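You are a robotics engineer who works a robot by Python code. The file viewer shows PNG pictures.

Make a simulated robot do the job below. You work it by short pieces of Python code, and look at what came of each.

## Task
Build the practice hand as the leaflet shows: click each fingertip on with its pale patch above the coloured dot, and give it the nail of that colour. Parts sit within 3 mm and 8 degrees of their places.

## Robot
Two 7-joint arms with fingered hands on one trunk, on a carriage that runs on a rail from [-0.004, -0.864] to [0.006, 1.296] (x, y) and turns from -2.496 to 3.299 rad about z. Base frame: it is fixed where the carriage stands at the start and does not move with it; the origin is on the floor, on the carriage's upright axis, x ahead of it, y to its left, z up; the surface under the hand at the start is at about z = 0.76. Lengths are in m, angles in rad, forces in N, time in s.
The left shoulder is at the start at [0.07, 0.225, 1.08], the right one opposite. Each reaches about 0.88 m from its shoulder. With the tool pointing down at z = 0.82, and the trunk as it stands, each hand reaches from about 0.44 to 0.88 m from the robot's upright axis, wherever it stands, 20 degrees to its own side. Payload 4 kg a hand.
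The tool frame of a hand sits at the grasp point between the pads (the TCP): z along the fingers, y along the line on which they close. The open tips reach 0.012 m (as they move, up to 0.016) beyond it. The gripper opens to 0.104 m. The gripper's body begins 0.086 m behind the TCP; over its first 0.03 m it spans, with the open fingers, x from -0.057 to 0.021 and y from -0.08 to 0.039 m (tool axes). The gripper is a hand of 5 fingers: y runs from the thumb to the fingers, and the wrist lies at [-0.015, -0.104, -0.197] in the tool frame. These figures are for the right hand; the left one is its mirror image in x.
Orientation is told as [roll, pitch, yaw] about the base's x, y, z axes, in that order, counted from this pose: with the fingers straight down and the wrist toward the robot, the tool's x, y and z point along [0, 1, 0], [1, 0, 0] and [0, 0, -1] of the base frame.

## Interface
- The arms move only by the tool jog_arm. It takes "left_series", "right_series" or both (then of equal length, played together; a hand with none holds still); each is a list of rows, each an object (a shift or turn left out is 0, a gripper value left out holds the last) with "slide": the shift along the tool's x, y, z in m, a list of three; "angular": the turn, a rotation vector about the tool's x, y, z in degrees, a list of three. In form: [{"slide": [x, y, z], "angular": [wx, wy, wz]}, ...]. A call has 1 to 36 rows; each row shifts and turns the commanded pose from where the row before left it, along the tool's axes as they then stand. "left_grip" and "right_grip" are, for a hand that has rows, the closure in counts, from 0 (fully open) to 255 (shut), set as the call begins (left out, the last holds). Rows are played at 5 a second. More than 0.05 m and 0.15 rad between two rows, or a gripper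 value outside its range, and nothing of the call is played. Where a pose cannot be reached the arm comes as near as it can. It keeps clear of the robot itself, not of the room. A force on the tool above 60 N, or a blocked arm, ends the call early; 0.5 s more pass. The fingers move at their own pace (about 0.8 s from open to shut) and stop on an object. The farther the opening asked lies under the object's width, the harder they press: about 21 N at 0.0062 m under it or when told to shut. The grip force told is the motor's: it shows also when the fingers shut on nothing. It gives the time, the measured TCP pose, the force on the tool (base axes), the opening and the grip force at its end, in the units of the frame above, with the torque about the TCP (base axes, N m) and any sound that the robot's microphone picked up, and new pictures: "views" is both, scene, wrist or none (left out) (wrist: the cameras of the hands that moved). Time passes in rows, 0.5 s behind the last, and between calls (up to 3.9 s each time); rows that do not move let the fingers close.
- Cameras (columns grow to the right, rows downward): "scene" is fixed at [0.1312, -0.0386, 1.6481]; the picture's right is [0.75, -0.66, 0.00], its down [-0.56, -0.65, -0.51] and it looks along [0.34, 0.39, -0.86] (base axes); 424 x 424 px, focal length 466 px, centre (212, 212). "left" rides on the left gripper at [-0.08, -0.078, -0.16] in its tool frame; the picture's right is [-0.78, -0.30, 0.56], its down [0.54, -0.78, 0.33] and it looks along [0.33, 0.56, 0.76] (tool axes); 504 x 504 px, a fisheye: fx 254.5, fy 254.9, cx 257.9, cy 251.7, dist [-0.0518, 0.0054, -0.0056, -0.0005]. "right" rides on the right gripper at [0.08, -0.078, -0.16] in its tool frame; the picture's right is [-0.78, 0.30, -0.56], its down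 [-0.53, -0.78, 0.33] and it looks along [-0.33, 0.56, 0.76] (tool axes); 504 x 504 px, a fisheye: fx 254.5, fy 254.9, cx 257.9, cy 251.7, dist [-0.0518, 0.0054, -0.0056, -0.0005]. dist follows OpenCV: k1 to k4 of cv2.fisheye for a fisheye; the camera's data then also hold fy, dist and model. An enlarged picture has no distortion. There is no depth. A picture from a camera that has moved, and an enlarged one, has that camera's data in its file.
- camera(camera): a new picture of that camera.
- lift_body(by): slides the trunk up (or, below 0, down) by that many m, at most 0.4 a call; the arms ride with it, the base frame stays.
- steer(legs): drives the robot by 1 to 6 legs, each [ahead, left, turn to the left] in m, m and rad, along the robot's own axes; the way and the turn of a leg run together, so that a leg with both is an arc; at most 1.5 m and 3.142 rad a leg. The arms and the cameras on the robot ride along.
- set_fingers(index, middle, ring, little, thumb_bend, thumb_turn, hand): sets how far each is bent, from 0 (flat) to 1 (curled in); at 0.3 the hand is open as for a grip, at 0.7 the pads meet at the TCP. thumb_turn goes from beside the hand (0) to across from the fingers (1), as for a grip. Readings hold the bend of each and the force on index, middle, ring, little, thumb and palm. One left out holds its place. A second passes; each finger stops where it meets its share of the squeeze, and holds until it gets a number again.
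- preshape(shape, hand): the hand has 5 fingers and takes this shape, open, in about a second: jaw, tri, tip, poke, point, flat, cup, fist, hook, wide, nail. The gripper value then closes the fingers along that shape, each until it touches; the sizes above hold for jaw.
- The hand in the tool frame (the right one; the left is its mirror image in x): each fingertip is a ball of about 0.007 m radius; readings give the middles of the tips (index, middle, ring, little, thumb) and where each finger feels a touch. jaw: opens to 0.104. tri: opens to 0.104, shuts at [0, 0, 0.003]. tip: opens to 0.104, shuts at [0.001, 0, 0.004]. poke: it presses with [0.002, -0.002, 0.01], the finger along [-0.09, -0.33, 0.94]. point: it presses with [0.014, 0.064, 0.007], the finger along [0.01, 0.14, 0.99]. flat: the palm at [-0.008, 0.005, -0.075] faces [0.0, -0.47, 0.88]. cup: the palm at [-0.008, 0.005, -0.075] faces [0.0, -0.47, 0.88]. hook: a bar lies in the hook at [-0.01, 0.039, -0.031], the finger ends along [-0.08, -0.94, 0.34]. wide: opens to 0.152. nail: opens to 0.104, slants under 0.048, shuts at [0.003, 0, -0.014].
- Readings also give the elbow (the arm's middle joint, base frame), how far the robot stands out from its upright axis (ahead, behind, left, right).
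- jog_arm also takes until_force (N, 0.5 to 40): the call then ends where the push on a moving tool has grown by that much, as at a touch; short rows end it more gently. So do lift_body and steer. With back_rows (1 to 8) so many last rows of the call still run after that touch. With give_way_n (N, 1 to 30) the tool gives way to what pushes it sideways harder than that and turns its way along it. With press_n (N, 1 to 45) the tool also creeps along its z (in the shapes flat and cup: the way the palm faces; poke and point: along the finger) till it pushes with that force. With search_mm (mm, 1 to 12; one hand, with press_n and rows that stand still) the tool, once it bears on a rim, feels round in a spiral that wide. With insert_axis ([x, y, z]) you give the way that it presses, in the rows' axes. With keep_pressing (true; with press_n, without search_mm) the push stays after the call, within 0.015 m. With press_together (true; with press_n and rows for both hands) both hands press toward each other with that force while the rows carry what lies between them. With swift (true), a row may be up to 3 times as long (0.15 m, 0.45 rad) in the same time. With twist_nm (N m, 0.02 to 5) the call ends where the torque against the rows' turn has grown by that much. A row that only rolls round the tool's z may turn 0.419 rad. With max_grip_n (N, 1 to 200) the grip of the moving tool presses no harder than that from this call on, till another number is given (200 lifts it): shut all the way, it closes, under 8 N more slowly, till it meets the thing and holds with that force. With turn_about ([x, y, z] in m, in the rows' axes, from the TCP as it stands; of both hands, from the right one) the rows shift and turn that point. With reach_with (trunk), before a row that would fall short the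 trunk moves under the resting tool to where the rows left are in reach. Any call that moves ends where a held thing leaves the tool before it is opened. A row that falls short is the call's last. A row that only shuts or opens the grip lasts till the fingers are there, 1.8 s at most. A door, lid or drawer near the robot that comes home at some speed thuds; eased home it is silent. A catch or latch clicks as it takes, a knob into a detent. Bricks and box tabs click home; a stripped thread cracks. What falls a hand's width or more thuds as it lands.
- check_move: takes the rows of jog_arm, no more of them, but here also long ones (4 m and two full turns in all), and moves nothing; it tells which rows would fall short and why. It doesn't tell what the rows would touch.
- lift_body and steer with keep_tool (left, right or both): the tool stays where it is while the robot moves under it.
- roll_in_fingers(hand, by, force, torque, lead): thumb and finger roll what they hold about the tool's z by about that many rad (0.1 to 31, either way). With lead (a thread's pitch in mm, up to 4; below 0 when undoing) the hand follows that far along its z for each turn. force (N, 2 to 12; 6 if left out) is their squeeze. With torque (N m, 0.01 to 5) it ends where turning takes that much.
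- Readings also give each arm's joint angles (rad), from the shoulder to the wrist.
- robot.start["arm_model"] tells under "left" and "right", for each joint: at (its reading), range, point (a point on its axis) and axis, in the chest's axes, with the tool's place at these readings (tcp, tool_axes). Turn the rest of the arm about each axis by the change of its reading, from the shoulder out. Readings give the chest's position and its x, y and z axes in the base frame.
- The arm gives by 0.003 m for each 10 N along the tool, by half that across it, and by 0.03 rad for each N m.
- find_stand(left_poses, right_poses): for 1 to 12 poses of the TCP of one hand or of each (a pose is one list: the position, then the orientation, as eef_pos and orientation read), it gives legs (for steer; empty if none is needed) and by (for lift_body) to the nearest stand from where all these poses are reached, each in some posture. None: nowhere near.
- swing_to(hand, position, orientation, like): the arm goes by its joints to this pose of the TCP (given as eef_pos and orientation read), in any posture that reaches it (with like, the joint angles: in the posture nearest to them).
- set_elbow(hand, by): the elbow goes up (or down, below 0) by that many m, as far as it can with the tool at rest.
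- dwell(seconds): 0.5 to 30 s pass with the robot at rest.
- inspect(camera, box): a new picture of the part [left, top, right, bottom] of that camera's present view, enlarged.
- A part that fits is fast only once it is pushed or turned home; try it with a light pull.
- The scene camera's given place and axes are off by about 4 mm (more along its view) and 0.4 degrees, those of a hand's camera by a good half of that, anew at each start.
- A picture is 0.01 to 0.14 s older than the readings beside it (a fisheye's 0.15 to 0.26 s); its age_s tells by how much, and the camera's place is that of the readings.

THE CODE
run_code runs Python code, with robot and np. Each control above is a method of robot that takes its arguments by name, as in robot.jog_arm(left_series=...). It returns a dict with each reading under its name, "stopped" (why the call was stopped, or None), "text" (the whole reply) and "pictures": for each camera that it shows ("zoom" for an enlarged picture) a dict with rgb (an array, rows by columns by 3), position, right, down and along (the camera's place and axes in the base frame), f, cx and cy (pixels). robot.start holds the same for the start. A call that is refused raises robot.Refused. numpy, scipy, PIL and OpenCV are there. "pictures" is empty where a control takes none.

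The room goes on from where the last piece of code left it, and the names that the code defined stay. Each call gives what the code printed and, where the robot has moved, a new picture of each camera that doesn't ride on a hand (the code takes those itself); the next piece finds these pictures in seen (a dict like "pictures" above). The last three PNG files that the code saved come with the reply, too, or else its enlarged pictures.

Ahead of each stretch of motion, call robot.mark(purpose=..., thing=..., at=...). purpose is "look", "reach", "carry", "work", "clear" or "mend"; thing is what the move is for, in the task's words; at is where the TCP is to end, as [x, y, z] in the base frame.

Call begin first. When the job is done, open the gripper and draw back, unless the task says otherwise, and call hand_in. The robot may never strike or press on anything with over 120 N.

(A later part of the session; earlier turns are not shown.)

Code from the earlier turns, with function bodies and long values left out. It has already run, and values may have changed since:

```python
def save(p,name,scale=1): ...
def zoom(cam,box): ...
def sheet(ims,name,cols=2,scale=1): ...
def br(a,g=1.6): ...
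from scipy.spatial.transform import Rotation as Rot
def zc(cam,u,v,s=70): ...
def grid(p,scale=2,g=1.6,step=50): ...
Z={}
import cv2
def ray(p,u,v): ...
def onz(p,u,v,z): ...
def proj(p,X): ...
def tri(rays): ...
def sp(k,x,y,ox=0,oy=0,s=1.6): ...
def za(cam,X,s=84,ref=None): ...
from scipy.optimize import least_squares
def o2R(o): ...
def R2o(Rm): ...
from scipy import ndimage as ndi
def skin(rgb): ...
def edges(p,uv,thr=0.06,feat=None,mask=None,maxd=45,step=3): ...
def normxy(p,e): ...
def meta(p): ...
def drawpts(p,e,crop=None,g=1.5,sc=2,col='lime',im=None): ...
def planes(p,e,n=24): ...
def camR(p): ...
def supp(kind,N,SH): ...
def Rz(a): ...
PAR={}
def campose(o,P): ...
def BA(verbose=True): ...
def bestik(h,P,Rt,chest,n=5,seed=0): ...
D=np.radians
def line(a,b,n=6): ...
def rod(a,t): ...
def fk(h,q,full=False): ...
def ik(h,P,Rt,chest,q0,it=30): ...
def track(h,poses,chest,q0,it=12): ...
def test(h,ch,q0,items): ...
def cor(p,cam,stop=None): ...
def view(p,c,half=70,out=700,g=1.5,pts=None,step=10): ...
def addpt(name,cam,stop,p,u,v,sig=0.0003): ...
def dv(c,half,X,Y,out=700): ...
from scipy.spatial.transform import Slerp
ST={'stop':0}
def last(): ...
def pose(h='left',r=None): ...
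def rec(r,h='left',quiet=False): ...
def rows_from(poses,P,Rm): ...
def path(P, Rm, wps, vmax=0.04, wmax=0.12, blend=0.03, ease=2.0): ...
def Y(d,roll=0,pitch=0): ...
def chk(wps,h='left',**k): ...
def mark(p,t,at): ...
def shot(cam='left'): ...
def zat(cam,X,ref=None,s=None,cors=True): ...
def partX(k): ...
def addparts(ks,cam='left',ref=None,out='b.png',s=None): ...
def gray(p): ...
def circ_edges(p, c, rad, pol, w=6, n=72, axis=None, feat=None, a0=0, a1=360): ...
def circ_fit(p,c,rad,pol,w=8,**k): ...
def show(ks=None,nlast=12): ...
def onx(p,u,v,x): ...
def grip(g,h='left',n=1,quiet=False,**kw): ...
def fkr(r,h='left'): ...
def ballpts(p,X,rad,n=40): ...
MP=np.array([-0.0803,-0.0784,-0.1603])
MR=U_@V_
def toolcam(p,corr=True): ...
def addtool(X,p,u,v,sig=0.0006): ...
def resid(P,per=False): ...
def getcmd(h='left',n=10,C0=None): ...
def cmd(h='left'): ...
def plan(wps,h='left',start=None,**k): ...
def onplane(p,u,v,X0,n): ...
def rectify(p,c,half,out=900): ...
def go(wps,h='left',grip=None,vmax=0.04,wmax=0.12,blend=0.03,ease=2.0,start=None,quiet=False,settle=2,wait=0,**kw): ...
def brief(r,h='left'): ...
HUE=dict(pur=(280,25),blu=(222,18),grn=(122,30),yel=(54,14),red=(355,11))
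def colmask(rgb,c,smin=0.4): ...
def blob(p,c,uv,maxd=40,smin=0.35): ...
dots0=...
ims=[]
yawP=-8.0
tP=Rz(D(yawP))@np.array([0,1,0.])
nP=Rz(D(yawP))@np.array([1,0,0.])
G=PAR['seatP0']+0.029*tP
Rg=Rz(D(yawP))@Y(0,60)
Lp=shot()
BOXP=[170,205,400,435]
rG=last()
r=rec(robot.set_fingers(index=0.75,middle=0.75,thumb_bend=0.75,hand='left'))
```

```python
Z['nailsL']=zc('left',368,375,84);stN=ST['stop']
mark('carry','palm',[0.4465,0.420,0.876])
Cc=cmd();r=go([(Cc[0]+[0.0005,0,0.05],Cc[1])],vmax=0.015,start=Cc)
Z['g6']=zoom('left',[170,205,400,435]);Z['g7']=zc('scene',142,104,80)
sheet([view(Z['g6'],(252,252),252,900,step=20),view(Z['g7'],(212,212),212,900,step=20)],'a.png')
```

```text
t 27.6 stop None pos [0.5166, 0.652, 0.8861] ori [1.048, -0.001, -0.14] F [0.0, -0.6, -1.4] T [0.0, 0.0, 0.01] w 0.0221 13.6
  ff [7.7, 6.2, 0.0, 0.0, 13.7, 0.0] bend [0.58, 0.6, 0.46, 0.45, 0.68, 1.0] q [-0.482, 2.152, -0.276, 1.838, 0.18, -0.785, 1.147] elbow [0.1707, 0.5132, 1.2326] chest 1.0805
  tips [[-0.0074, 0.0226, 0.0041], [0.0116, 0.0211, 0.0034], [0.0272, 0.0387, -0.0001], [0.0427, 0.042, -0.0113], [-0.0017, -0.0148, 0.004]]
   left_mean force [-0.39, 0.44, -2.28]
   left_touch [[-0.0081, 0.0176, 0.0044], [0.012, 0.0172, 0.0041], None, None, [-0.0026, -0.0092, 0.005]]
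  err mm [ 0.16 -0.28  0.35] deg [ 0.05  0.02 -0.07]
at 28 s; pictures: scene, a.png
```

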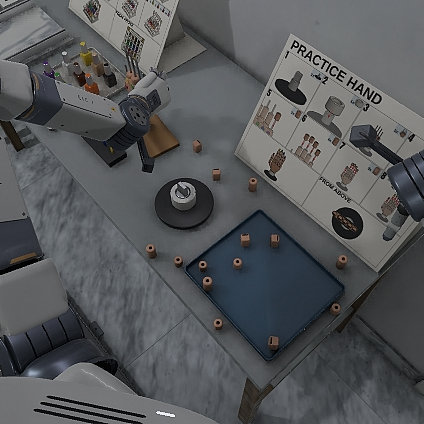

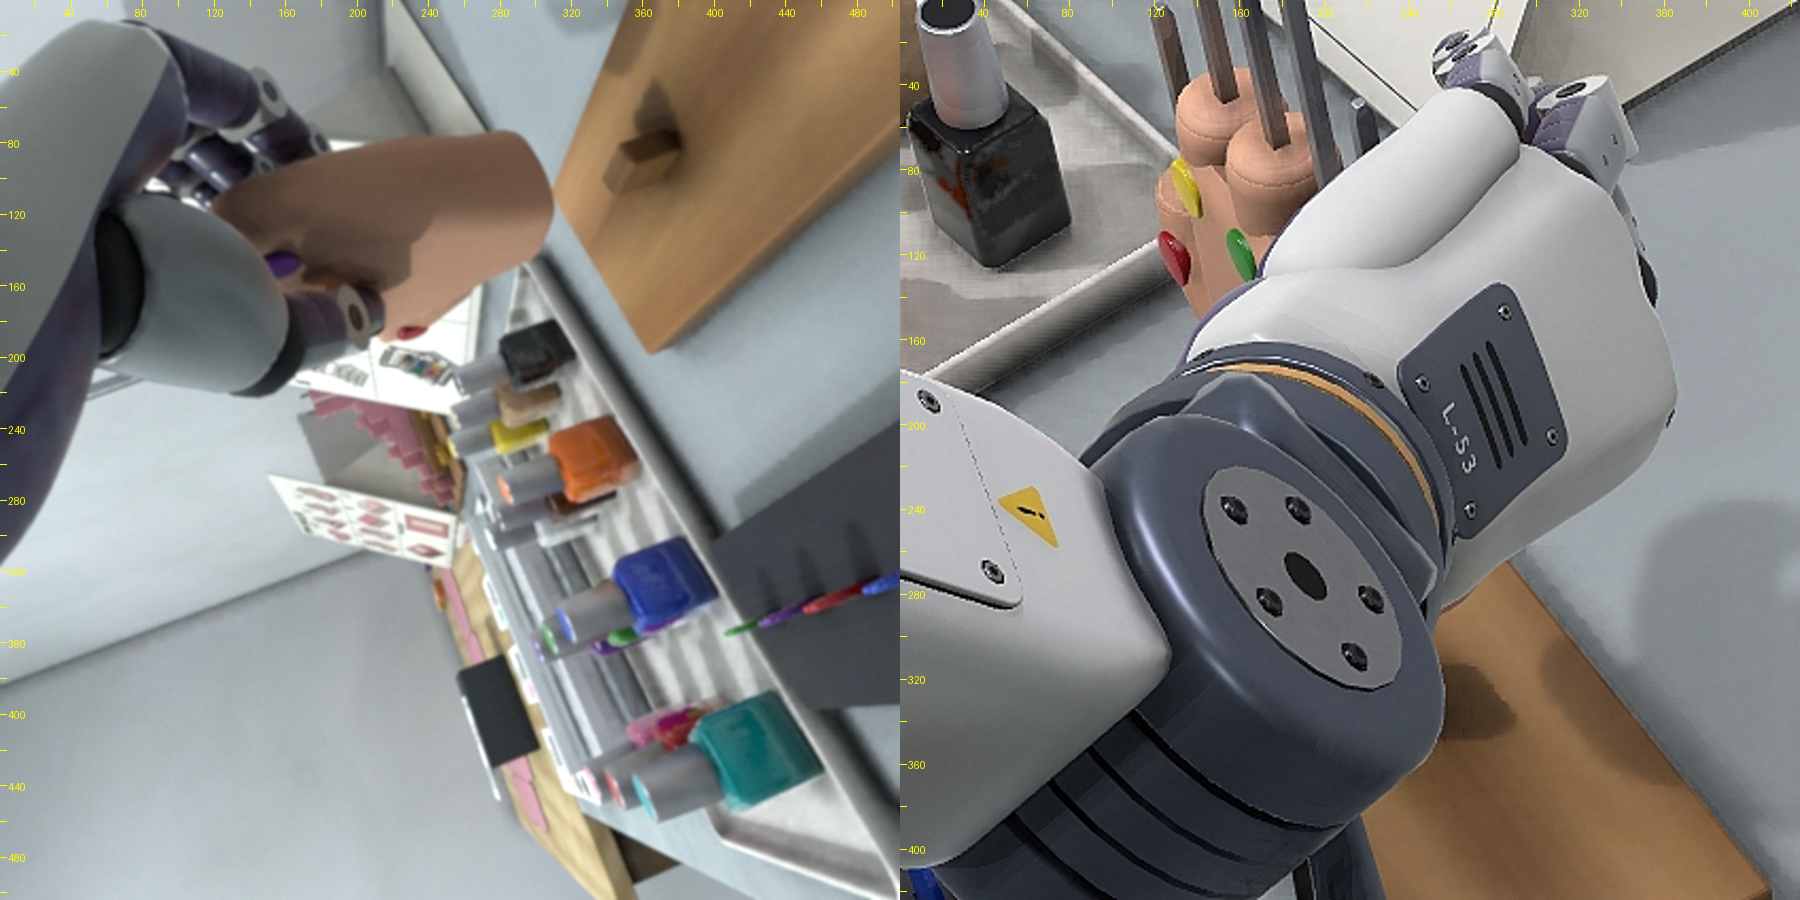

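```python
Z['g8']=zc('scene',133,80,70)
sheet([view(Z['g8'],(212,212),212,1272,step=10)],'a.png',1)
Z['g9']=zoom('left',[235,250,335,350]);
view(Z['g9'],(252,252),252,1008,g=2,step=20).save('b.png')
```

```text
at 28 s; pictures: a.png, b.png
```

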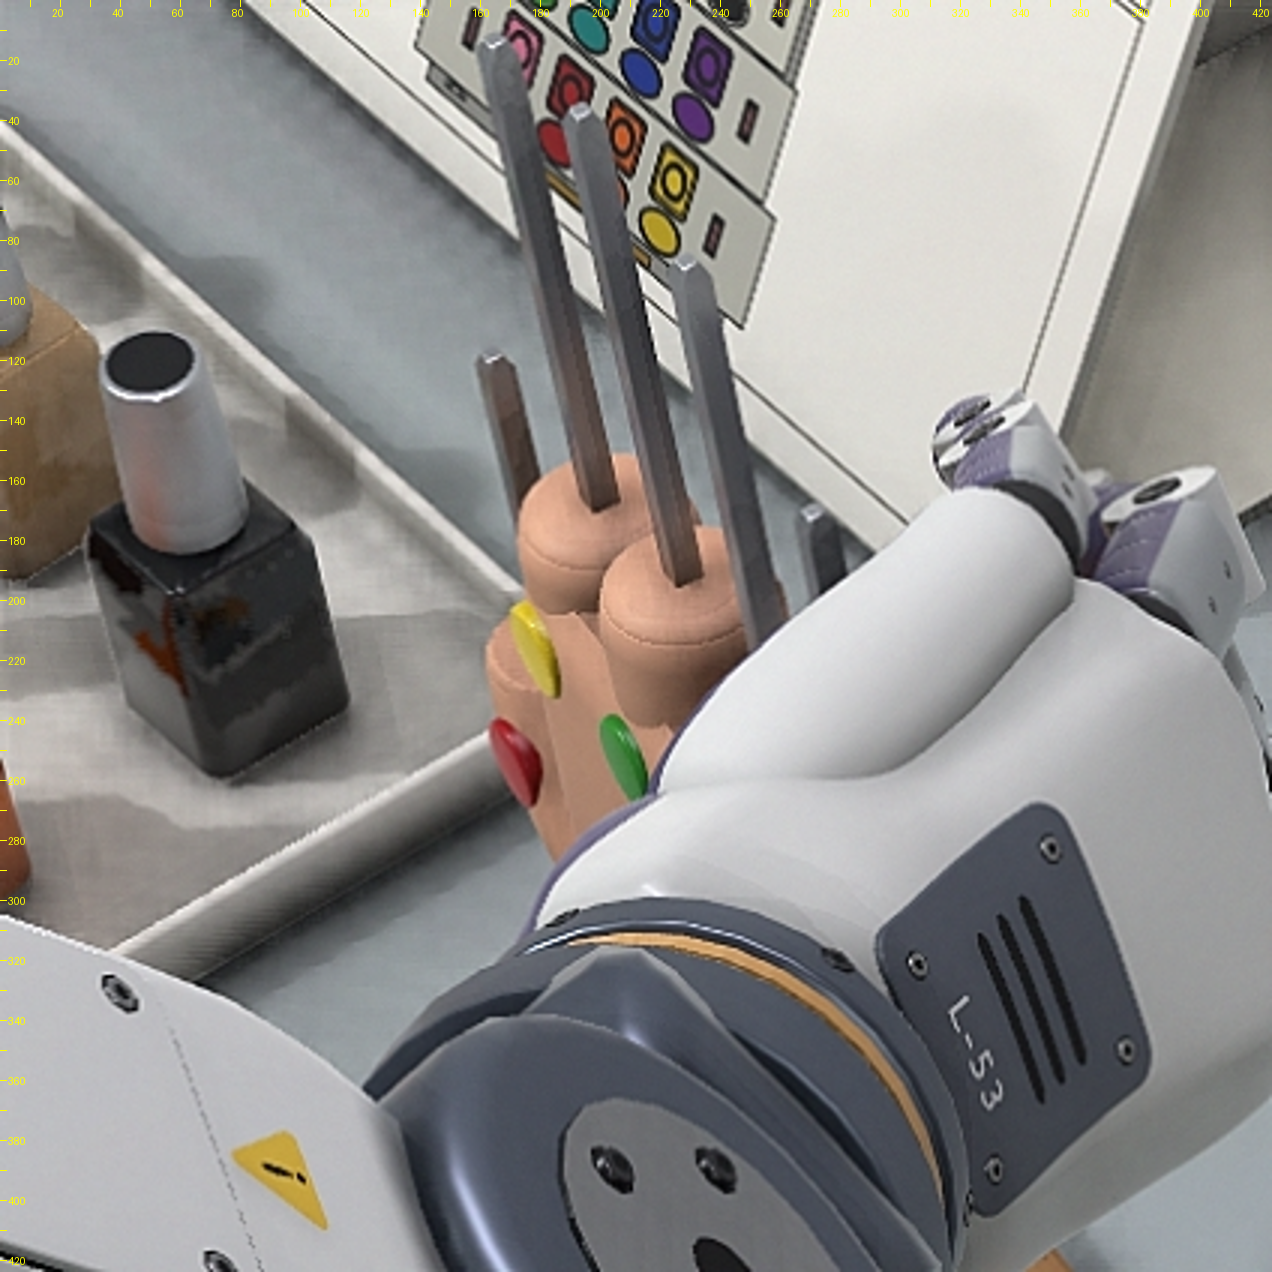

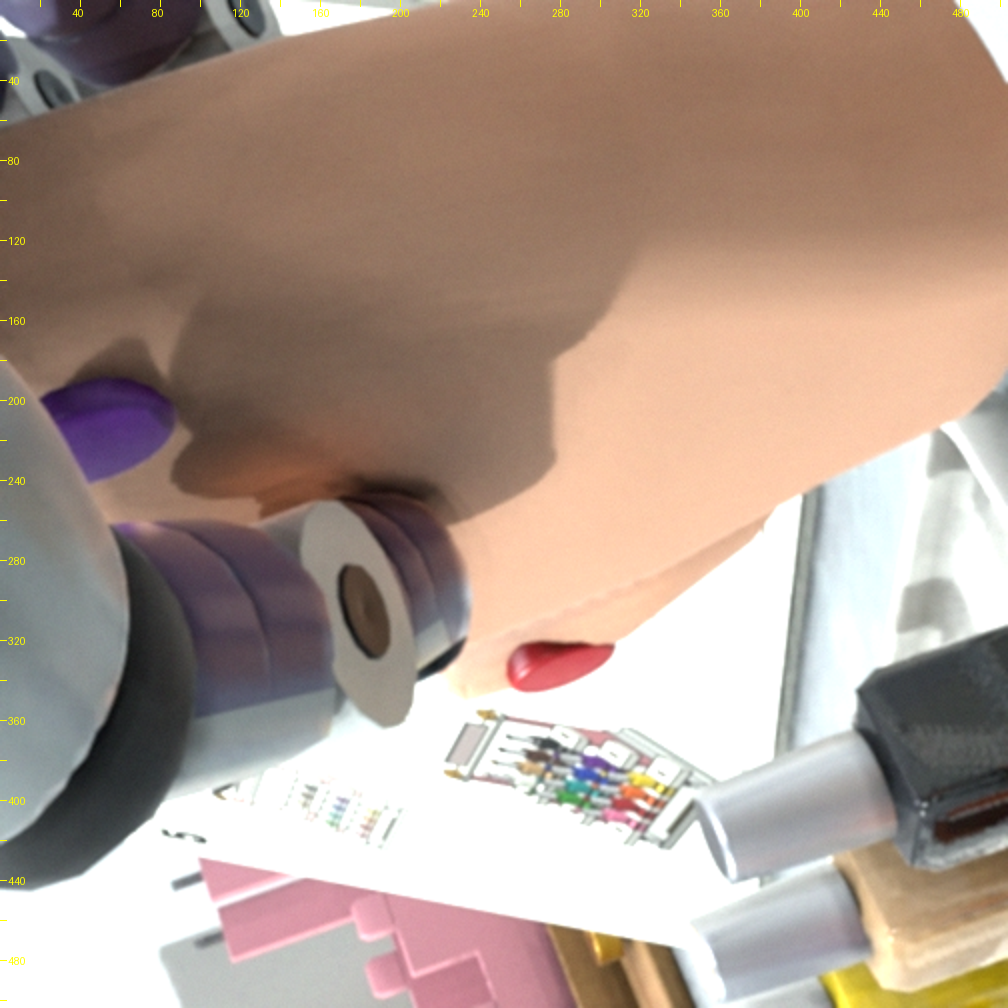

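```python
def fused(r,h='left'):
    P1,R1=pose(h,r);P2,R2=fkr(r,h)
    return 0.6*P1+0.4*P2,Rot.from_matrix([R1,R2]).mean().as_matrix()
def fusedc(r,p):
    # also use the camera's reported pose
    P1,R1=pose('left',r);P2,R2=fkr(r);R3=camR(p)@MR.T;Rm=Rot.from_matrix([R1,R2,R3]).mean().as_matrix();P3=p['position']-Rm@MP
    return 0.4*P1+0.25*P2+0.35*P3,Rm
def wcam(p,T):
    q=toolcam(p);P,Rm=T;q.update(position=P+Rm@q['position'],right=Rm@q['right'],down=Rm@q['down'],along=Rm@q['along']);return q
O0=PAR['seatP0']+0.036*tP;O0[2]=0.7715;RP0=Rz(D(yawP))
ps=cor(Z['palm2'],'scene');ps3=cor(Z['palm3'],'scene');k_=424/1400;MOD={}
for nm,(u,v) in dict(s0=(878,824),s1=(767,650),s2=(660,493),s3=(568,406),t0=(815,456),t1=(683,192),t2=(568,31),t4=(454,246)).items(): MOD[nm]=RP0.T@(onplane(ps,u*k_,v*k_,O0,nP)-O0)
MOD['t3']=RP0.T@(onplane(ps3,*dv((212,120),100,214,63),O0,nP)-O0)
for c in HUE: MOD[c]=RP0.T@(PAR['d0'+c]-O0)
for k in MOD: print(k,MOD[k]*1e3)
T4_=fusedc(rG,Z['g4']);T6_=fusedc(last(),Z['g6'])
p4=wcam(Z['g4'],T4_);p6=wcam(Z['g6'],T6_);p8=cor(Z['g8'],'scene')
def skin_edges(p,uv):
    hsv=cv2.cvtColor(cv2.GaussianBlur(p['rgb'],(0,0),0.8).astype(np.float32)/255,cv2.COLOR_RGB2HSV)
    m=(hsv[...,0]<26)&(hsv[...,0]>5)&(hsv[...,1]>0.2);return edges(p,uv,mask=m,step=2)+.5
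e4=skin_edges(Z['g4'],(220,130));e6=skin_edges(Z['g6'],(220,130))
sel_b=e4[(e4[:,0]>190)&(e4[:,0]<258)&(e4[:,1]<100)];sel_f=e4[(e4[:,0]>240)&(e4[:,0]<264)&(e4[:,1]>160)&(e4[:,1]<190)]
SIL=np.array([onplane(p4,u,v,O0+0.014*nP,nP) for u,v in sel_b]+[onplane(p4,u,v,O0-0.012*nP,nP) for u,v in sel_f]);SIL=(SIL-O0)@RP0
print(SIL[::6]*1e3)
b4=blob(p4,'red',(228,192));b6=blob(p6,'red',(229,186));red3=RP0.T@(onplane(p4,b4[1],b4[2],O0+MOD['red'][0]*nP,nP)-O0);print(red3)
obs8={k:np.array(v)/3 for k,v in dict(t3=(494,40),t2=(580,111),t1=(684,263),t0=(812,513),t4=(492,358),s3=(600,500),s2=(683,575)).items()}
for c in('yel','red','grn'): obs8[c]=np.array(blob(p8,c,{'yel':(178,216),'red':(172,253),'grn':(208,252)}[c],maxd=15)[1:3])
from scipy.spatial import cKDTree
def dense(e):
    e=np.r_[e,e[:1]];t=np.arange(len(e));tt=np.arange(0,len(e)-1,0.05);return np.c_[np.interp(tt,t,e[:,0]),np.interp(tt,t,e[:,1])]
tr6=cKDTree(dense(e6))
dT=(T6_[0],T6_[1]@T4_[1].T);Oi=T6_[0]+dT[1]@(O0-T4_[0]);Ri=dT[1]@RP0
def pres(x):
    O=Oi+x[:3];Rm=Rot.from_rotvec(x[3:6]).as_matrix()@Ri;o=[]
    for k,uv in obs8.items(): o.append((proj(p8,O+x[6:]+Rm@MOD[k])-uv)/0.5)
    o.append((proj(p6,O+Rm@red3)-b6[1:3])/0.5)
    o.append(tr6.query(proj(p6,O+SIL@Rm.T))[0]/1.5)
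    o.append(x[6:]/0.0007);o.append(x[:3]/0.005);o.append(x[3:6]/0.05)
    return np.concatenate(o)
s=least_squares(pres,np.zeros(9),loss='soft_l1',x_scale=1e-3);print(s.x,np.sqrt(np.diag(np.linalg.inv(s.jac.T@s.jac))));print(np.round(s.fun,1))
O6=Oi+s.x[:3];R6=Rot.from_rotvec(s.x[3:6]).as_matrix()@Ri
palm_tool=(T6_[1].T@(O6-T6_[0]),T6_[1].T@R6);print(palm_tool[0],np.degrees(Rot.from_matrix(R6).as_euler('xyz')))
sheet([view(Z['g4'],(220,140),110,880,pts=[(e4,'lime'),(sel_b,'red'),(sel_f,'red')]),view(Z['g6'],(220,140),110,880,pts=[(e6,'lime'),(proj(p6,O6+SIL@R6.T),'red')])],'a.png')
```

```text
s0 [  0.     -35.9521  89.6138]
s1 [  0.     -12.1111  97.0056]
s2 [  0.      11.7201 101.9741]
s3 [ 0.     35.6806 96.2767]
t0 [  0.     -36.7377 146.7228]
t1 [  0.     -12.8337 165.8888]
t2 [ -0.      11.8107 169.9261]
t4 [  0.      62.4414 100.14  ]
t3 [  0.     35.905 164.2  ]
pur [-11.6929 -36.3213  78.0633]
blu [-12.1444 -11.8373  78.387 ]
grn [-12.1028  12.2306  78.3521]
yel [-12.1485  35.9893  78.5935]
red [-10.6229  59.112   41.3009]
[[ 14.     -22.9742  18.6308]
 [ 14.     -27.0664  25.5083]
 [ 14.     -31.0666  32.1199]
 [ 14.     -32.5841  38.5959]
 [ 14.     -33.9995  44.6665]
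 [ 14.     -35.5964  50.9007]
 [-12.      53.0913  31.3762]
 [-12.      44.3403  24.031 ]]
[-0.0106  0.0623  0.0419]
[ 0.003  -0.0017 -0.0006 -0.0209 -0.0082 -0.012  -0.0005  0.0005  0.0003] [0.0006 0.0008 0.0004 0.0015 0.002  0.0028 0.0004 0.0006 0.0007]
[-0.3  1.  -0.1  2.   1.4 -1.  -0.1 -0.3  0.8 -3.5 -1.3 -0.7 -1.5 -0.6  0.5  0.6  0.4  0.1  0.1  1.4 -0.  -0.2  0.1  0.3  0.3  0.2  0.3  0.3  0.2  0.3  0.4
  0.4  0.3  0.3  0.2  0.1  0.   0.1  0.   0.2  0.1  0.2  0.3  0.3  0.3  0.1  0.1  0.2  0.4  0.5  0.5  0.4  0.6  0.6  0.6  0.5  0.1  0.2  0.2  0.   0.   0.1
  0.   0.   0.1  0.2  0.3  0.5  0.4 -0.6  0.7  0.5  0.6 -0.3 -0.1 -0.4 -0.2 -0.2]
[-0.0543  0.0046  0.0368] [-1.1362 -0.6029 -8.6613]
at 28 s; pictures: a.png
```

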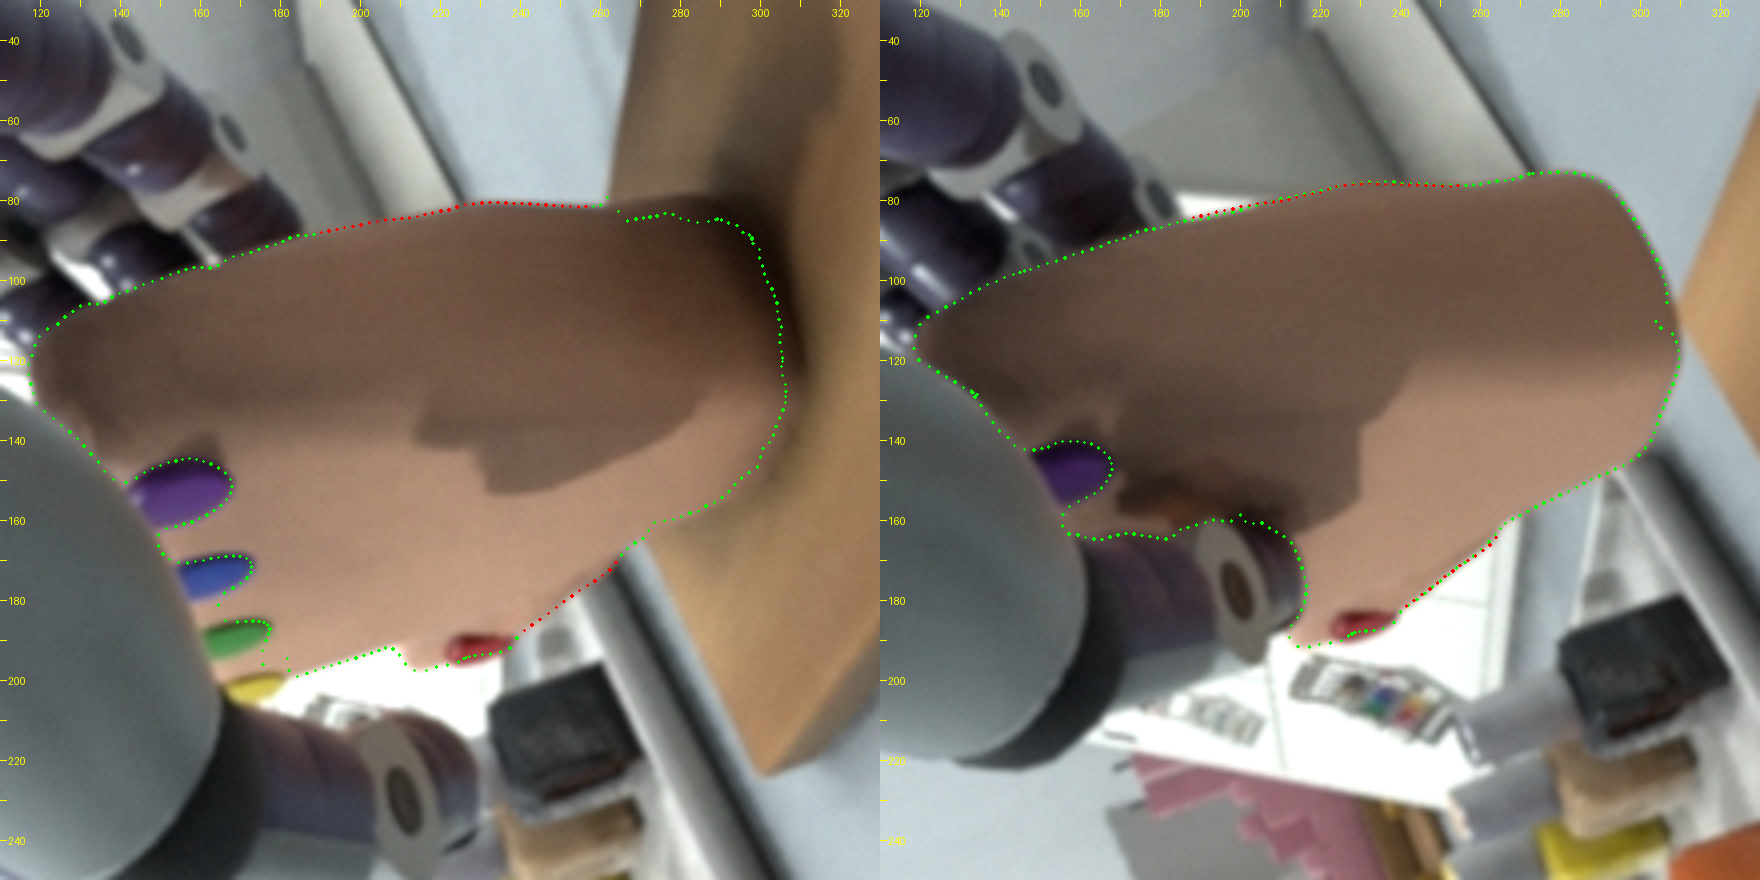

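```python
tg=np.mean([PAR[k] for k in('tg++','tg+-','tg--','tg-+')],0);yawB=0.9
def tool_for(objtool,O,Ro):
    Rm=Ro@objtool[1].T;return O-Rm@objtool[0],Rm
Ph,Rh=tool_for(palm_tool,np.r_[tg[:2],tg[2]+0.008],Rz(D(yawB)));print(Ph,np.degrees(R2o(Rh)))
Cc=cmd();mid=Cc[0]*0.45+Ph*0.55;mid[2]=Ph[2]+0.012
r=go([(mid,Slerp([0,1],Rot.from_matrix([Cc[1],Rh]))(0.55).as_matrix()),(Ph,Rh)],vmax=0.03,blend=0.08,ease=3,start=Cc)
Z['i1']=zoom('left',[170,205,400,435]);Z['i2']=zoom('left',[290,245,374,329]);Z['i3']=zat('scene',np.r_[tg[:2],0.95],s=90);Z['i4']=zat('scene',np.r_[O0[:2],0.78])
sheet([view(Z['i1'],(252,252),252,900,step=20),view(Z['i2'],(252,252),252,900,step=20),view(Z['i3'],(212,212),212,900,step=20),view(Z['i4'],(212,212),212,900,step=20)],'a.png')
```

```text
[0.4427 0.4199 0.9118] [61.1711  0.5442  1.5527]
t 30.5 stop None pos [0.4426, 0.4187, 0.9111] ori [1.067, 0.013, 0.025] F [0.7, 0.6, -1.3] T [-0.03, 0.03, -0.01] w 0.0221 13.4
  ff [7.7, 6.0, 0.0, 0.0, 13.7, 0.0] bend [0.58, 0.6, 0.46, 0.45, 0.69, 1.0] q [-0.752, 2.361, 0.332, 2.386, 0.688, -1.639, 1.237] elbow [0.2508, 0.4593, 1.2471] chest 1.0811
  tips [[-0.0074, 0.0226, 0.0041], [0.0114, 0.0205, 0.003], [0.0272, 0.0387, -0.0001], [0.0427, 0.042, -0.0113], [-0.0017, -0.0148, 0.004]]
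   left_mean force [-0.08, -0.22, -1.85]
   left_touch [[-0.0084, 0.018, 0.0042], [0.012, 0.0176, 0.0033], None, None, [-0.0035, -0.0094, 0.0038]]
  err mm [-0.12 -1.25 -0.72] deg [-0.04  0.2  -0.12]
at 31 s; pictures: scene, a.png
```

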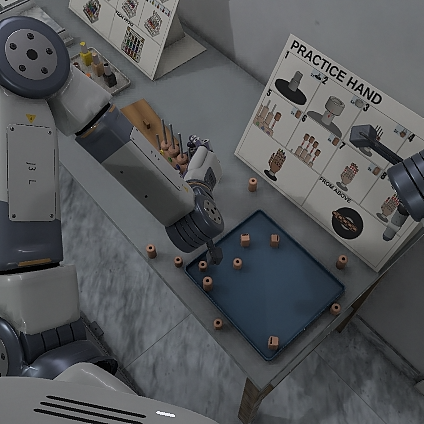

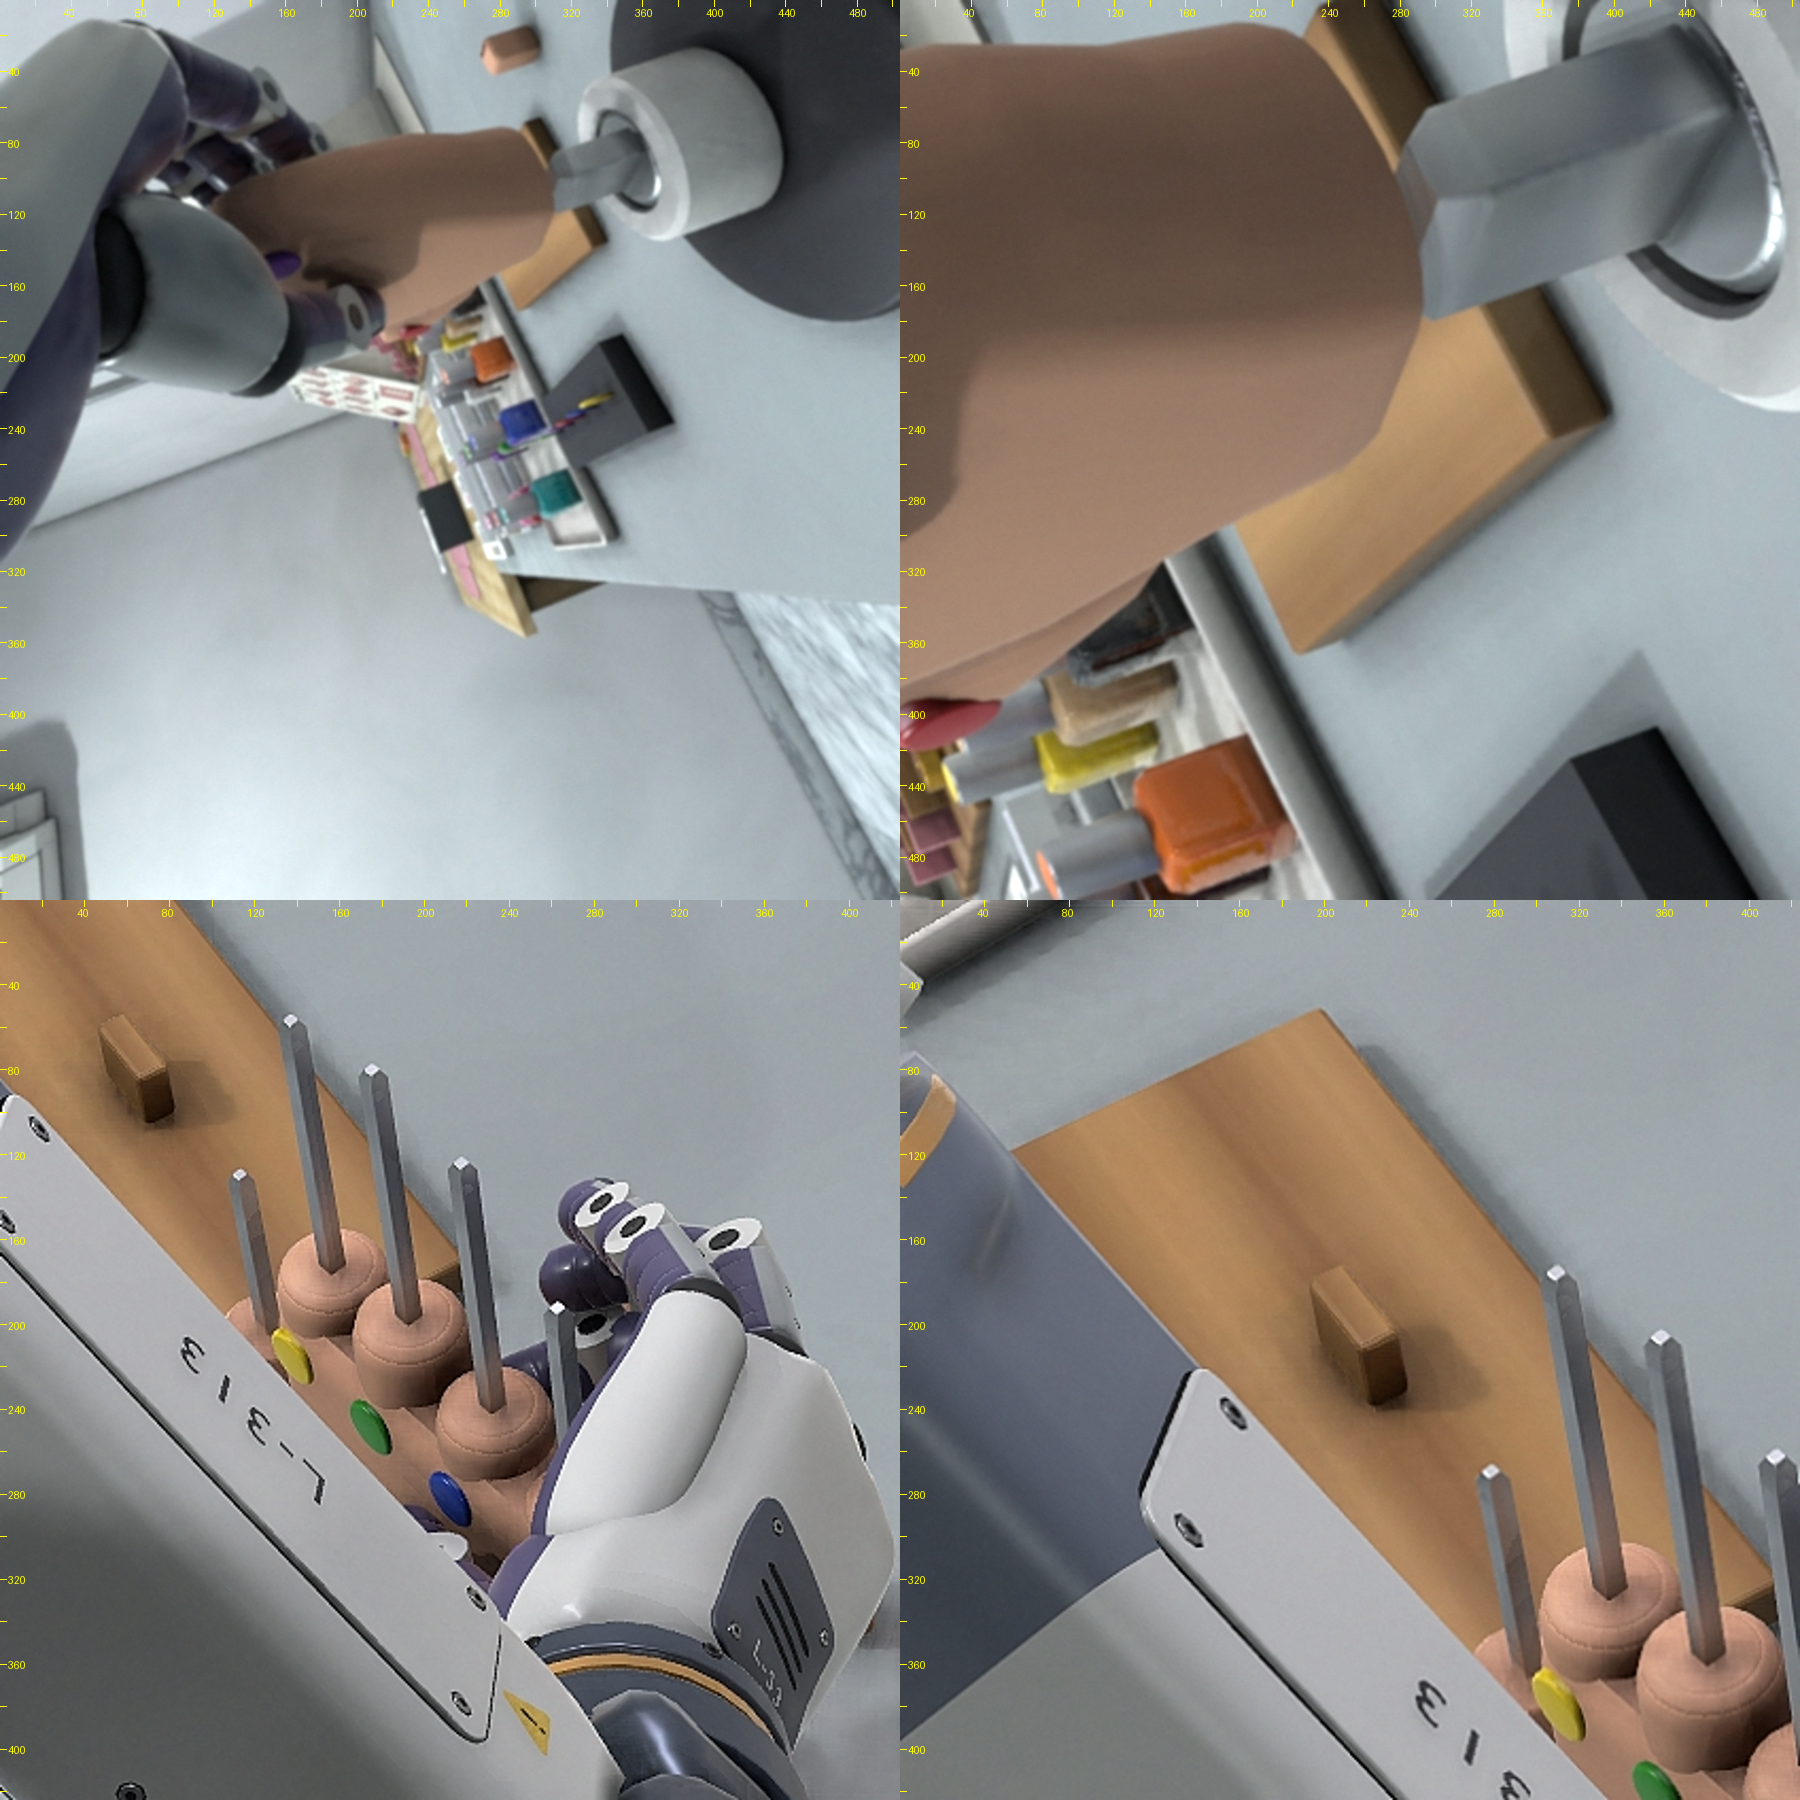

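```python
T7=fusedc(last(),Z['i2']);p7=wcam(Z['i2'],T7);p71=wcam(Z['i1'],T7);p9=cor(Z['i3'],'scene');p10=cor(Z['i4'],'scene')
O7=T7[0]+T7[1]@palm_tool[0];R7=T7[1]@palm_tool[1];print(O7,np.degrees(Rot.from_matrix(R7).as_euler('xyz')),tg)
def rect(O,Rm,a,b,n=20):
    c=np.array([[a,b,0],[a,-b,0],[-a,-b,0],[-a,b,0],[a,b,0]]);return O+np.concatenate([np.linspace(c[i],c[i+1],n) for i in range(4)])@Rm.T
th=np.linspace(0,2*np.pi,60);circ=np.c_[np.cos(th),np.sin(th),0*th]
e7=skin_edges(Z['i1'],(220,130))
sheet([view(Z['i2'],(330,150),150,900,pts=[(proj(p7,rect(tg,Rz(D(yawB)),.003,.01)),'red'),(proj(p7,rect(O7,R7,.005,.012)),'lime'),(proj(p7,O7+(circ*[.0165,.025,0])@R7.T),'cyan')]),
 view(Z['i3'],(190,180),140,900,pts=[(proj(p9,np.array([O7+R7@MOD[k] for k in MOD])),'red')]),
 view(Z['i4'],(215,205),50,900,pts=[(proj(p10,rect(O0,RP0,.005,.012)),'lime')]),
 view(Z['i1'],(300,130),150,900,pts=[(e6,'lime'),(proj(p71,np.r_[tg[:2],0.7775]+circ*.027),'red'),(proj(p71,np.r_[tg[:2],0.808]+circ*.027),'red')])],'a.png')
```

```text
[0.4465 0.4255 0.8461] [-0.1024  0.1848  0.779 ] [0.4466 0.4261 0.8385]
at 31 s; pictures: a.png
```

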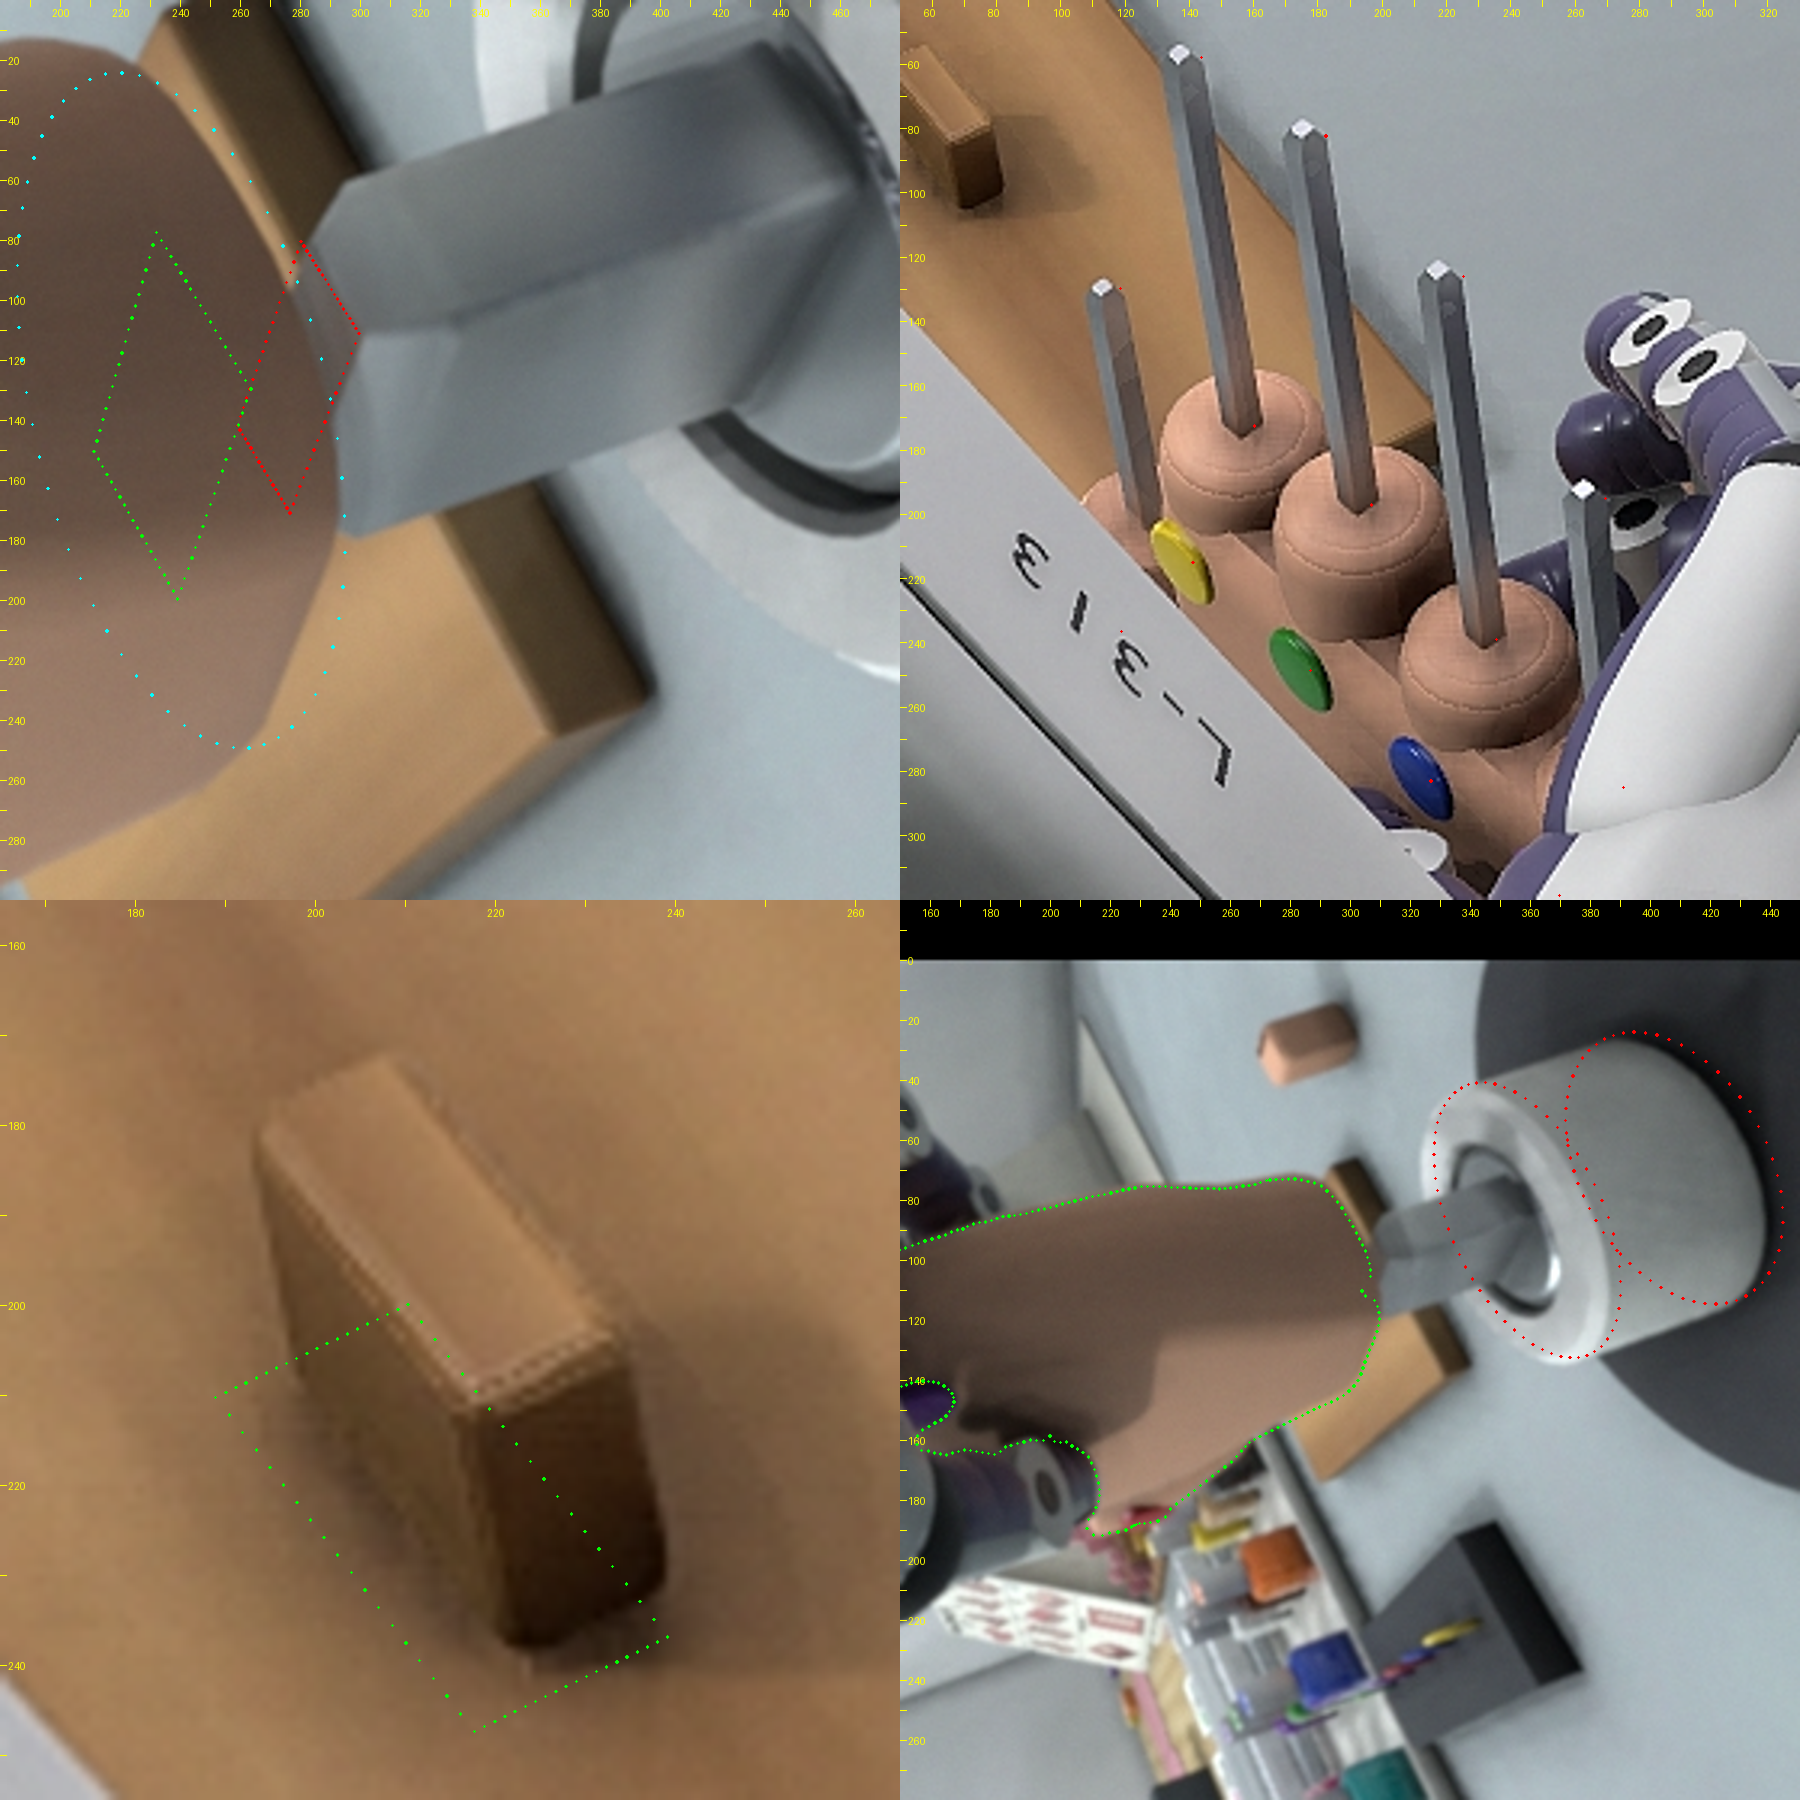

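```python
def bright(p,uv,w=7):
    g=p['rgb'].astype(float).mean(2);x0,y0=int(uv[0]-w),int(uv[1]-w);a=g[y0:y0+2*w+1,x0:x0+2*w+1];m=np.clip(a-(a.max()*0.5+np.median(a)*0.5),0,None)
    ys,xs=np.mgrid[:a.shape[0],:a.shape[1]];return np.array([(m*xs).sum()/m.sum()+x0+.5,(m*ys).sum()/m.sum()+y0+.5])
obs8={k:bright(p9,v) for k,v in dict(t3=(137,57),t2=(175,80),t1=(217,124),t0=(262,192),t4=(113,129)).items()}
for c,uv in dict(yel=(138,214),grn=(175,248),blu=(212,282)).items(): obs8[c]=np.array(blob(p9,c,uv,maxd=15)[1:3])
for k,uv in dict(s3=(156,173),s2=(192.3,197),s1=(231.5,238.7)).items(): obs8[k]=np.array(uv)
p8=p9;p6=p71;Oi,Ri=O7,R7;b6=blob(p6,'red',(229,186)) or b6
s=least_squares(pres,np.zeros(9),loss='soft_l1',x_scale=1e-3);print(s.x,np.sqrt(np.diag(np.linalg.inv(s.jac.T@s.jac))));print(np.round(s.fun[:24],1))
O8=Oi+s.x[:3];R8=Rot.from_rotvec(s.x[3:6]).as_matrix()@Ri;print(O8,np.degrees(Rot.from_matrix(R8).as_euler('xyz')))
```

```text
[ 0.0012  0.     -0.0001 -0.0159 -0.0181  0.0054 -0.0005 -0.      0.0003] [0.0004 0.0009 0.0003 0.0026 0.0025 0.0036 0.0004 0.0006 0.0007]
[ 0.4  0.8 -0.1  0.9  2.3 -1.4 -1.2  0.9  3.6  1.1  0.8  1.2 -0.2 -0.   0.2 -0.2 -0.4 -1.1 -1.1 -1.5 -0.8 -2.7 -0.   0.6]
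[0.4477 0.4255 0.8461] [-1.0305 -0.8373  1.0927]
at 31 s; pictures: none, as the robot has not moved
```

```python
Oe=np.array([0.4470,0.4253,0.8461]);dR=Rot.from_euler('xyz',[0.8,0.4,0],degrees=True).as_matrix()
Cc=cmd();Pn=np.r_[tg[:2],Oe[2]]+dR@(Cc[0]-Oe);Rn=dR@Cc[1];print(Pn-Cc[0])
r=go([(Pn-[0,0,0.004],Rn),(Pn-[0,0,0.042],Rn)],vmax=0.004,blend=0.0,ease=0.01,settle=0,until_force=7,start=Cc)
Z['i5']=zoom('left',[170,205,400,435]);Z['i6']=zoom('left',[290,245,374,329])
sheet([view(Z['i5'],(252,150),150,900,step=20),view(Z['i6'],(252,252),252,900,step=20)],'a.png')
```

```text
[ 0.     -0.0001 -0.0001]
t 32.1 stop stopped in row 5 (left hand): the force on the tool changed by as much as was asked; the commanded pose now lies on the row's line, as far along as the tool got pos [0.4448, 0.4181, 0.9015] ori [1.084, 0.014, 0.027] F [-0.1, -0.1, -0.9] T [-0.03, 0.01, -0.01] w 0.0221 14.0
  ff [7.8, 6.4, 0.0, 0.0, 14.1, 0.0] bend [0.58, 0.59, 0.46, 0.45, 0.69, 1.0] q [-0.803, 2.381, 0.337, 2.372, 0.67, -1.656, 1.264] elbow [0.2621, 0.4558, 1.2397] chest 1.081
  tips [[-0.0074, 0.0226, 0.0041], [0.0126, 0.0219, 0.0037], [0.0272, 0.0387, -0.0001], [0.0427, 0.042, -0.0113], [-0.0017, -0.0148, 0.004]]
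   left_touch [[-0.0079, 0.0175, 0.0049], [0.0114, 0.0166, 0.0028], None, None, [-0.0023, -0.0087, 0.0038]]
  err mm [ 2.07 -1.86 31.61] deg [ 0.12 -0.09 -0.04]
at 32 s; pictures: scene, a.png
```

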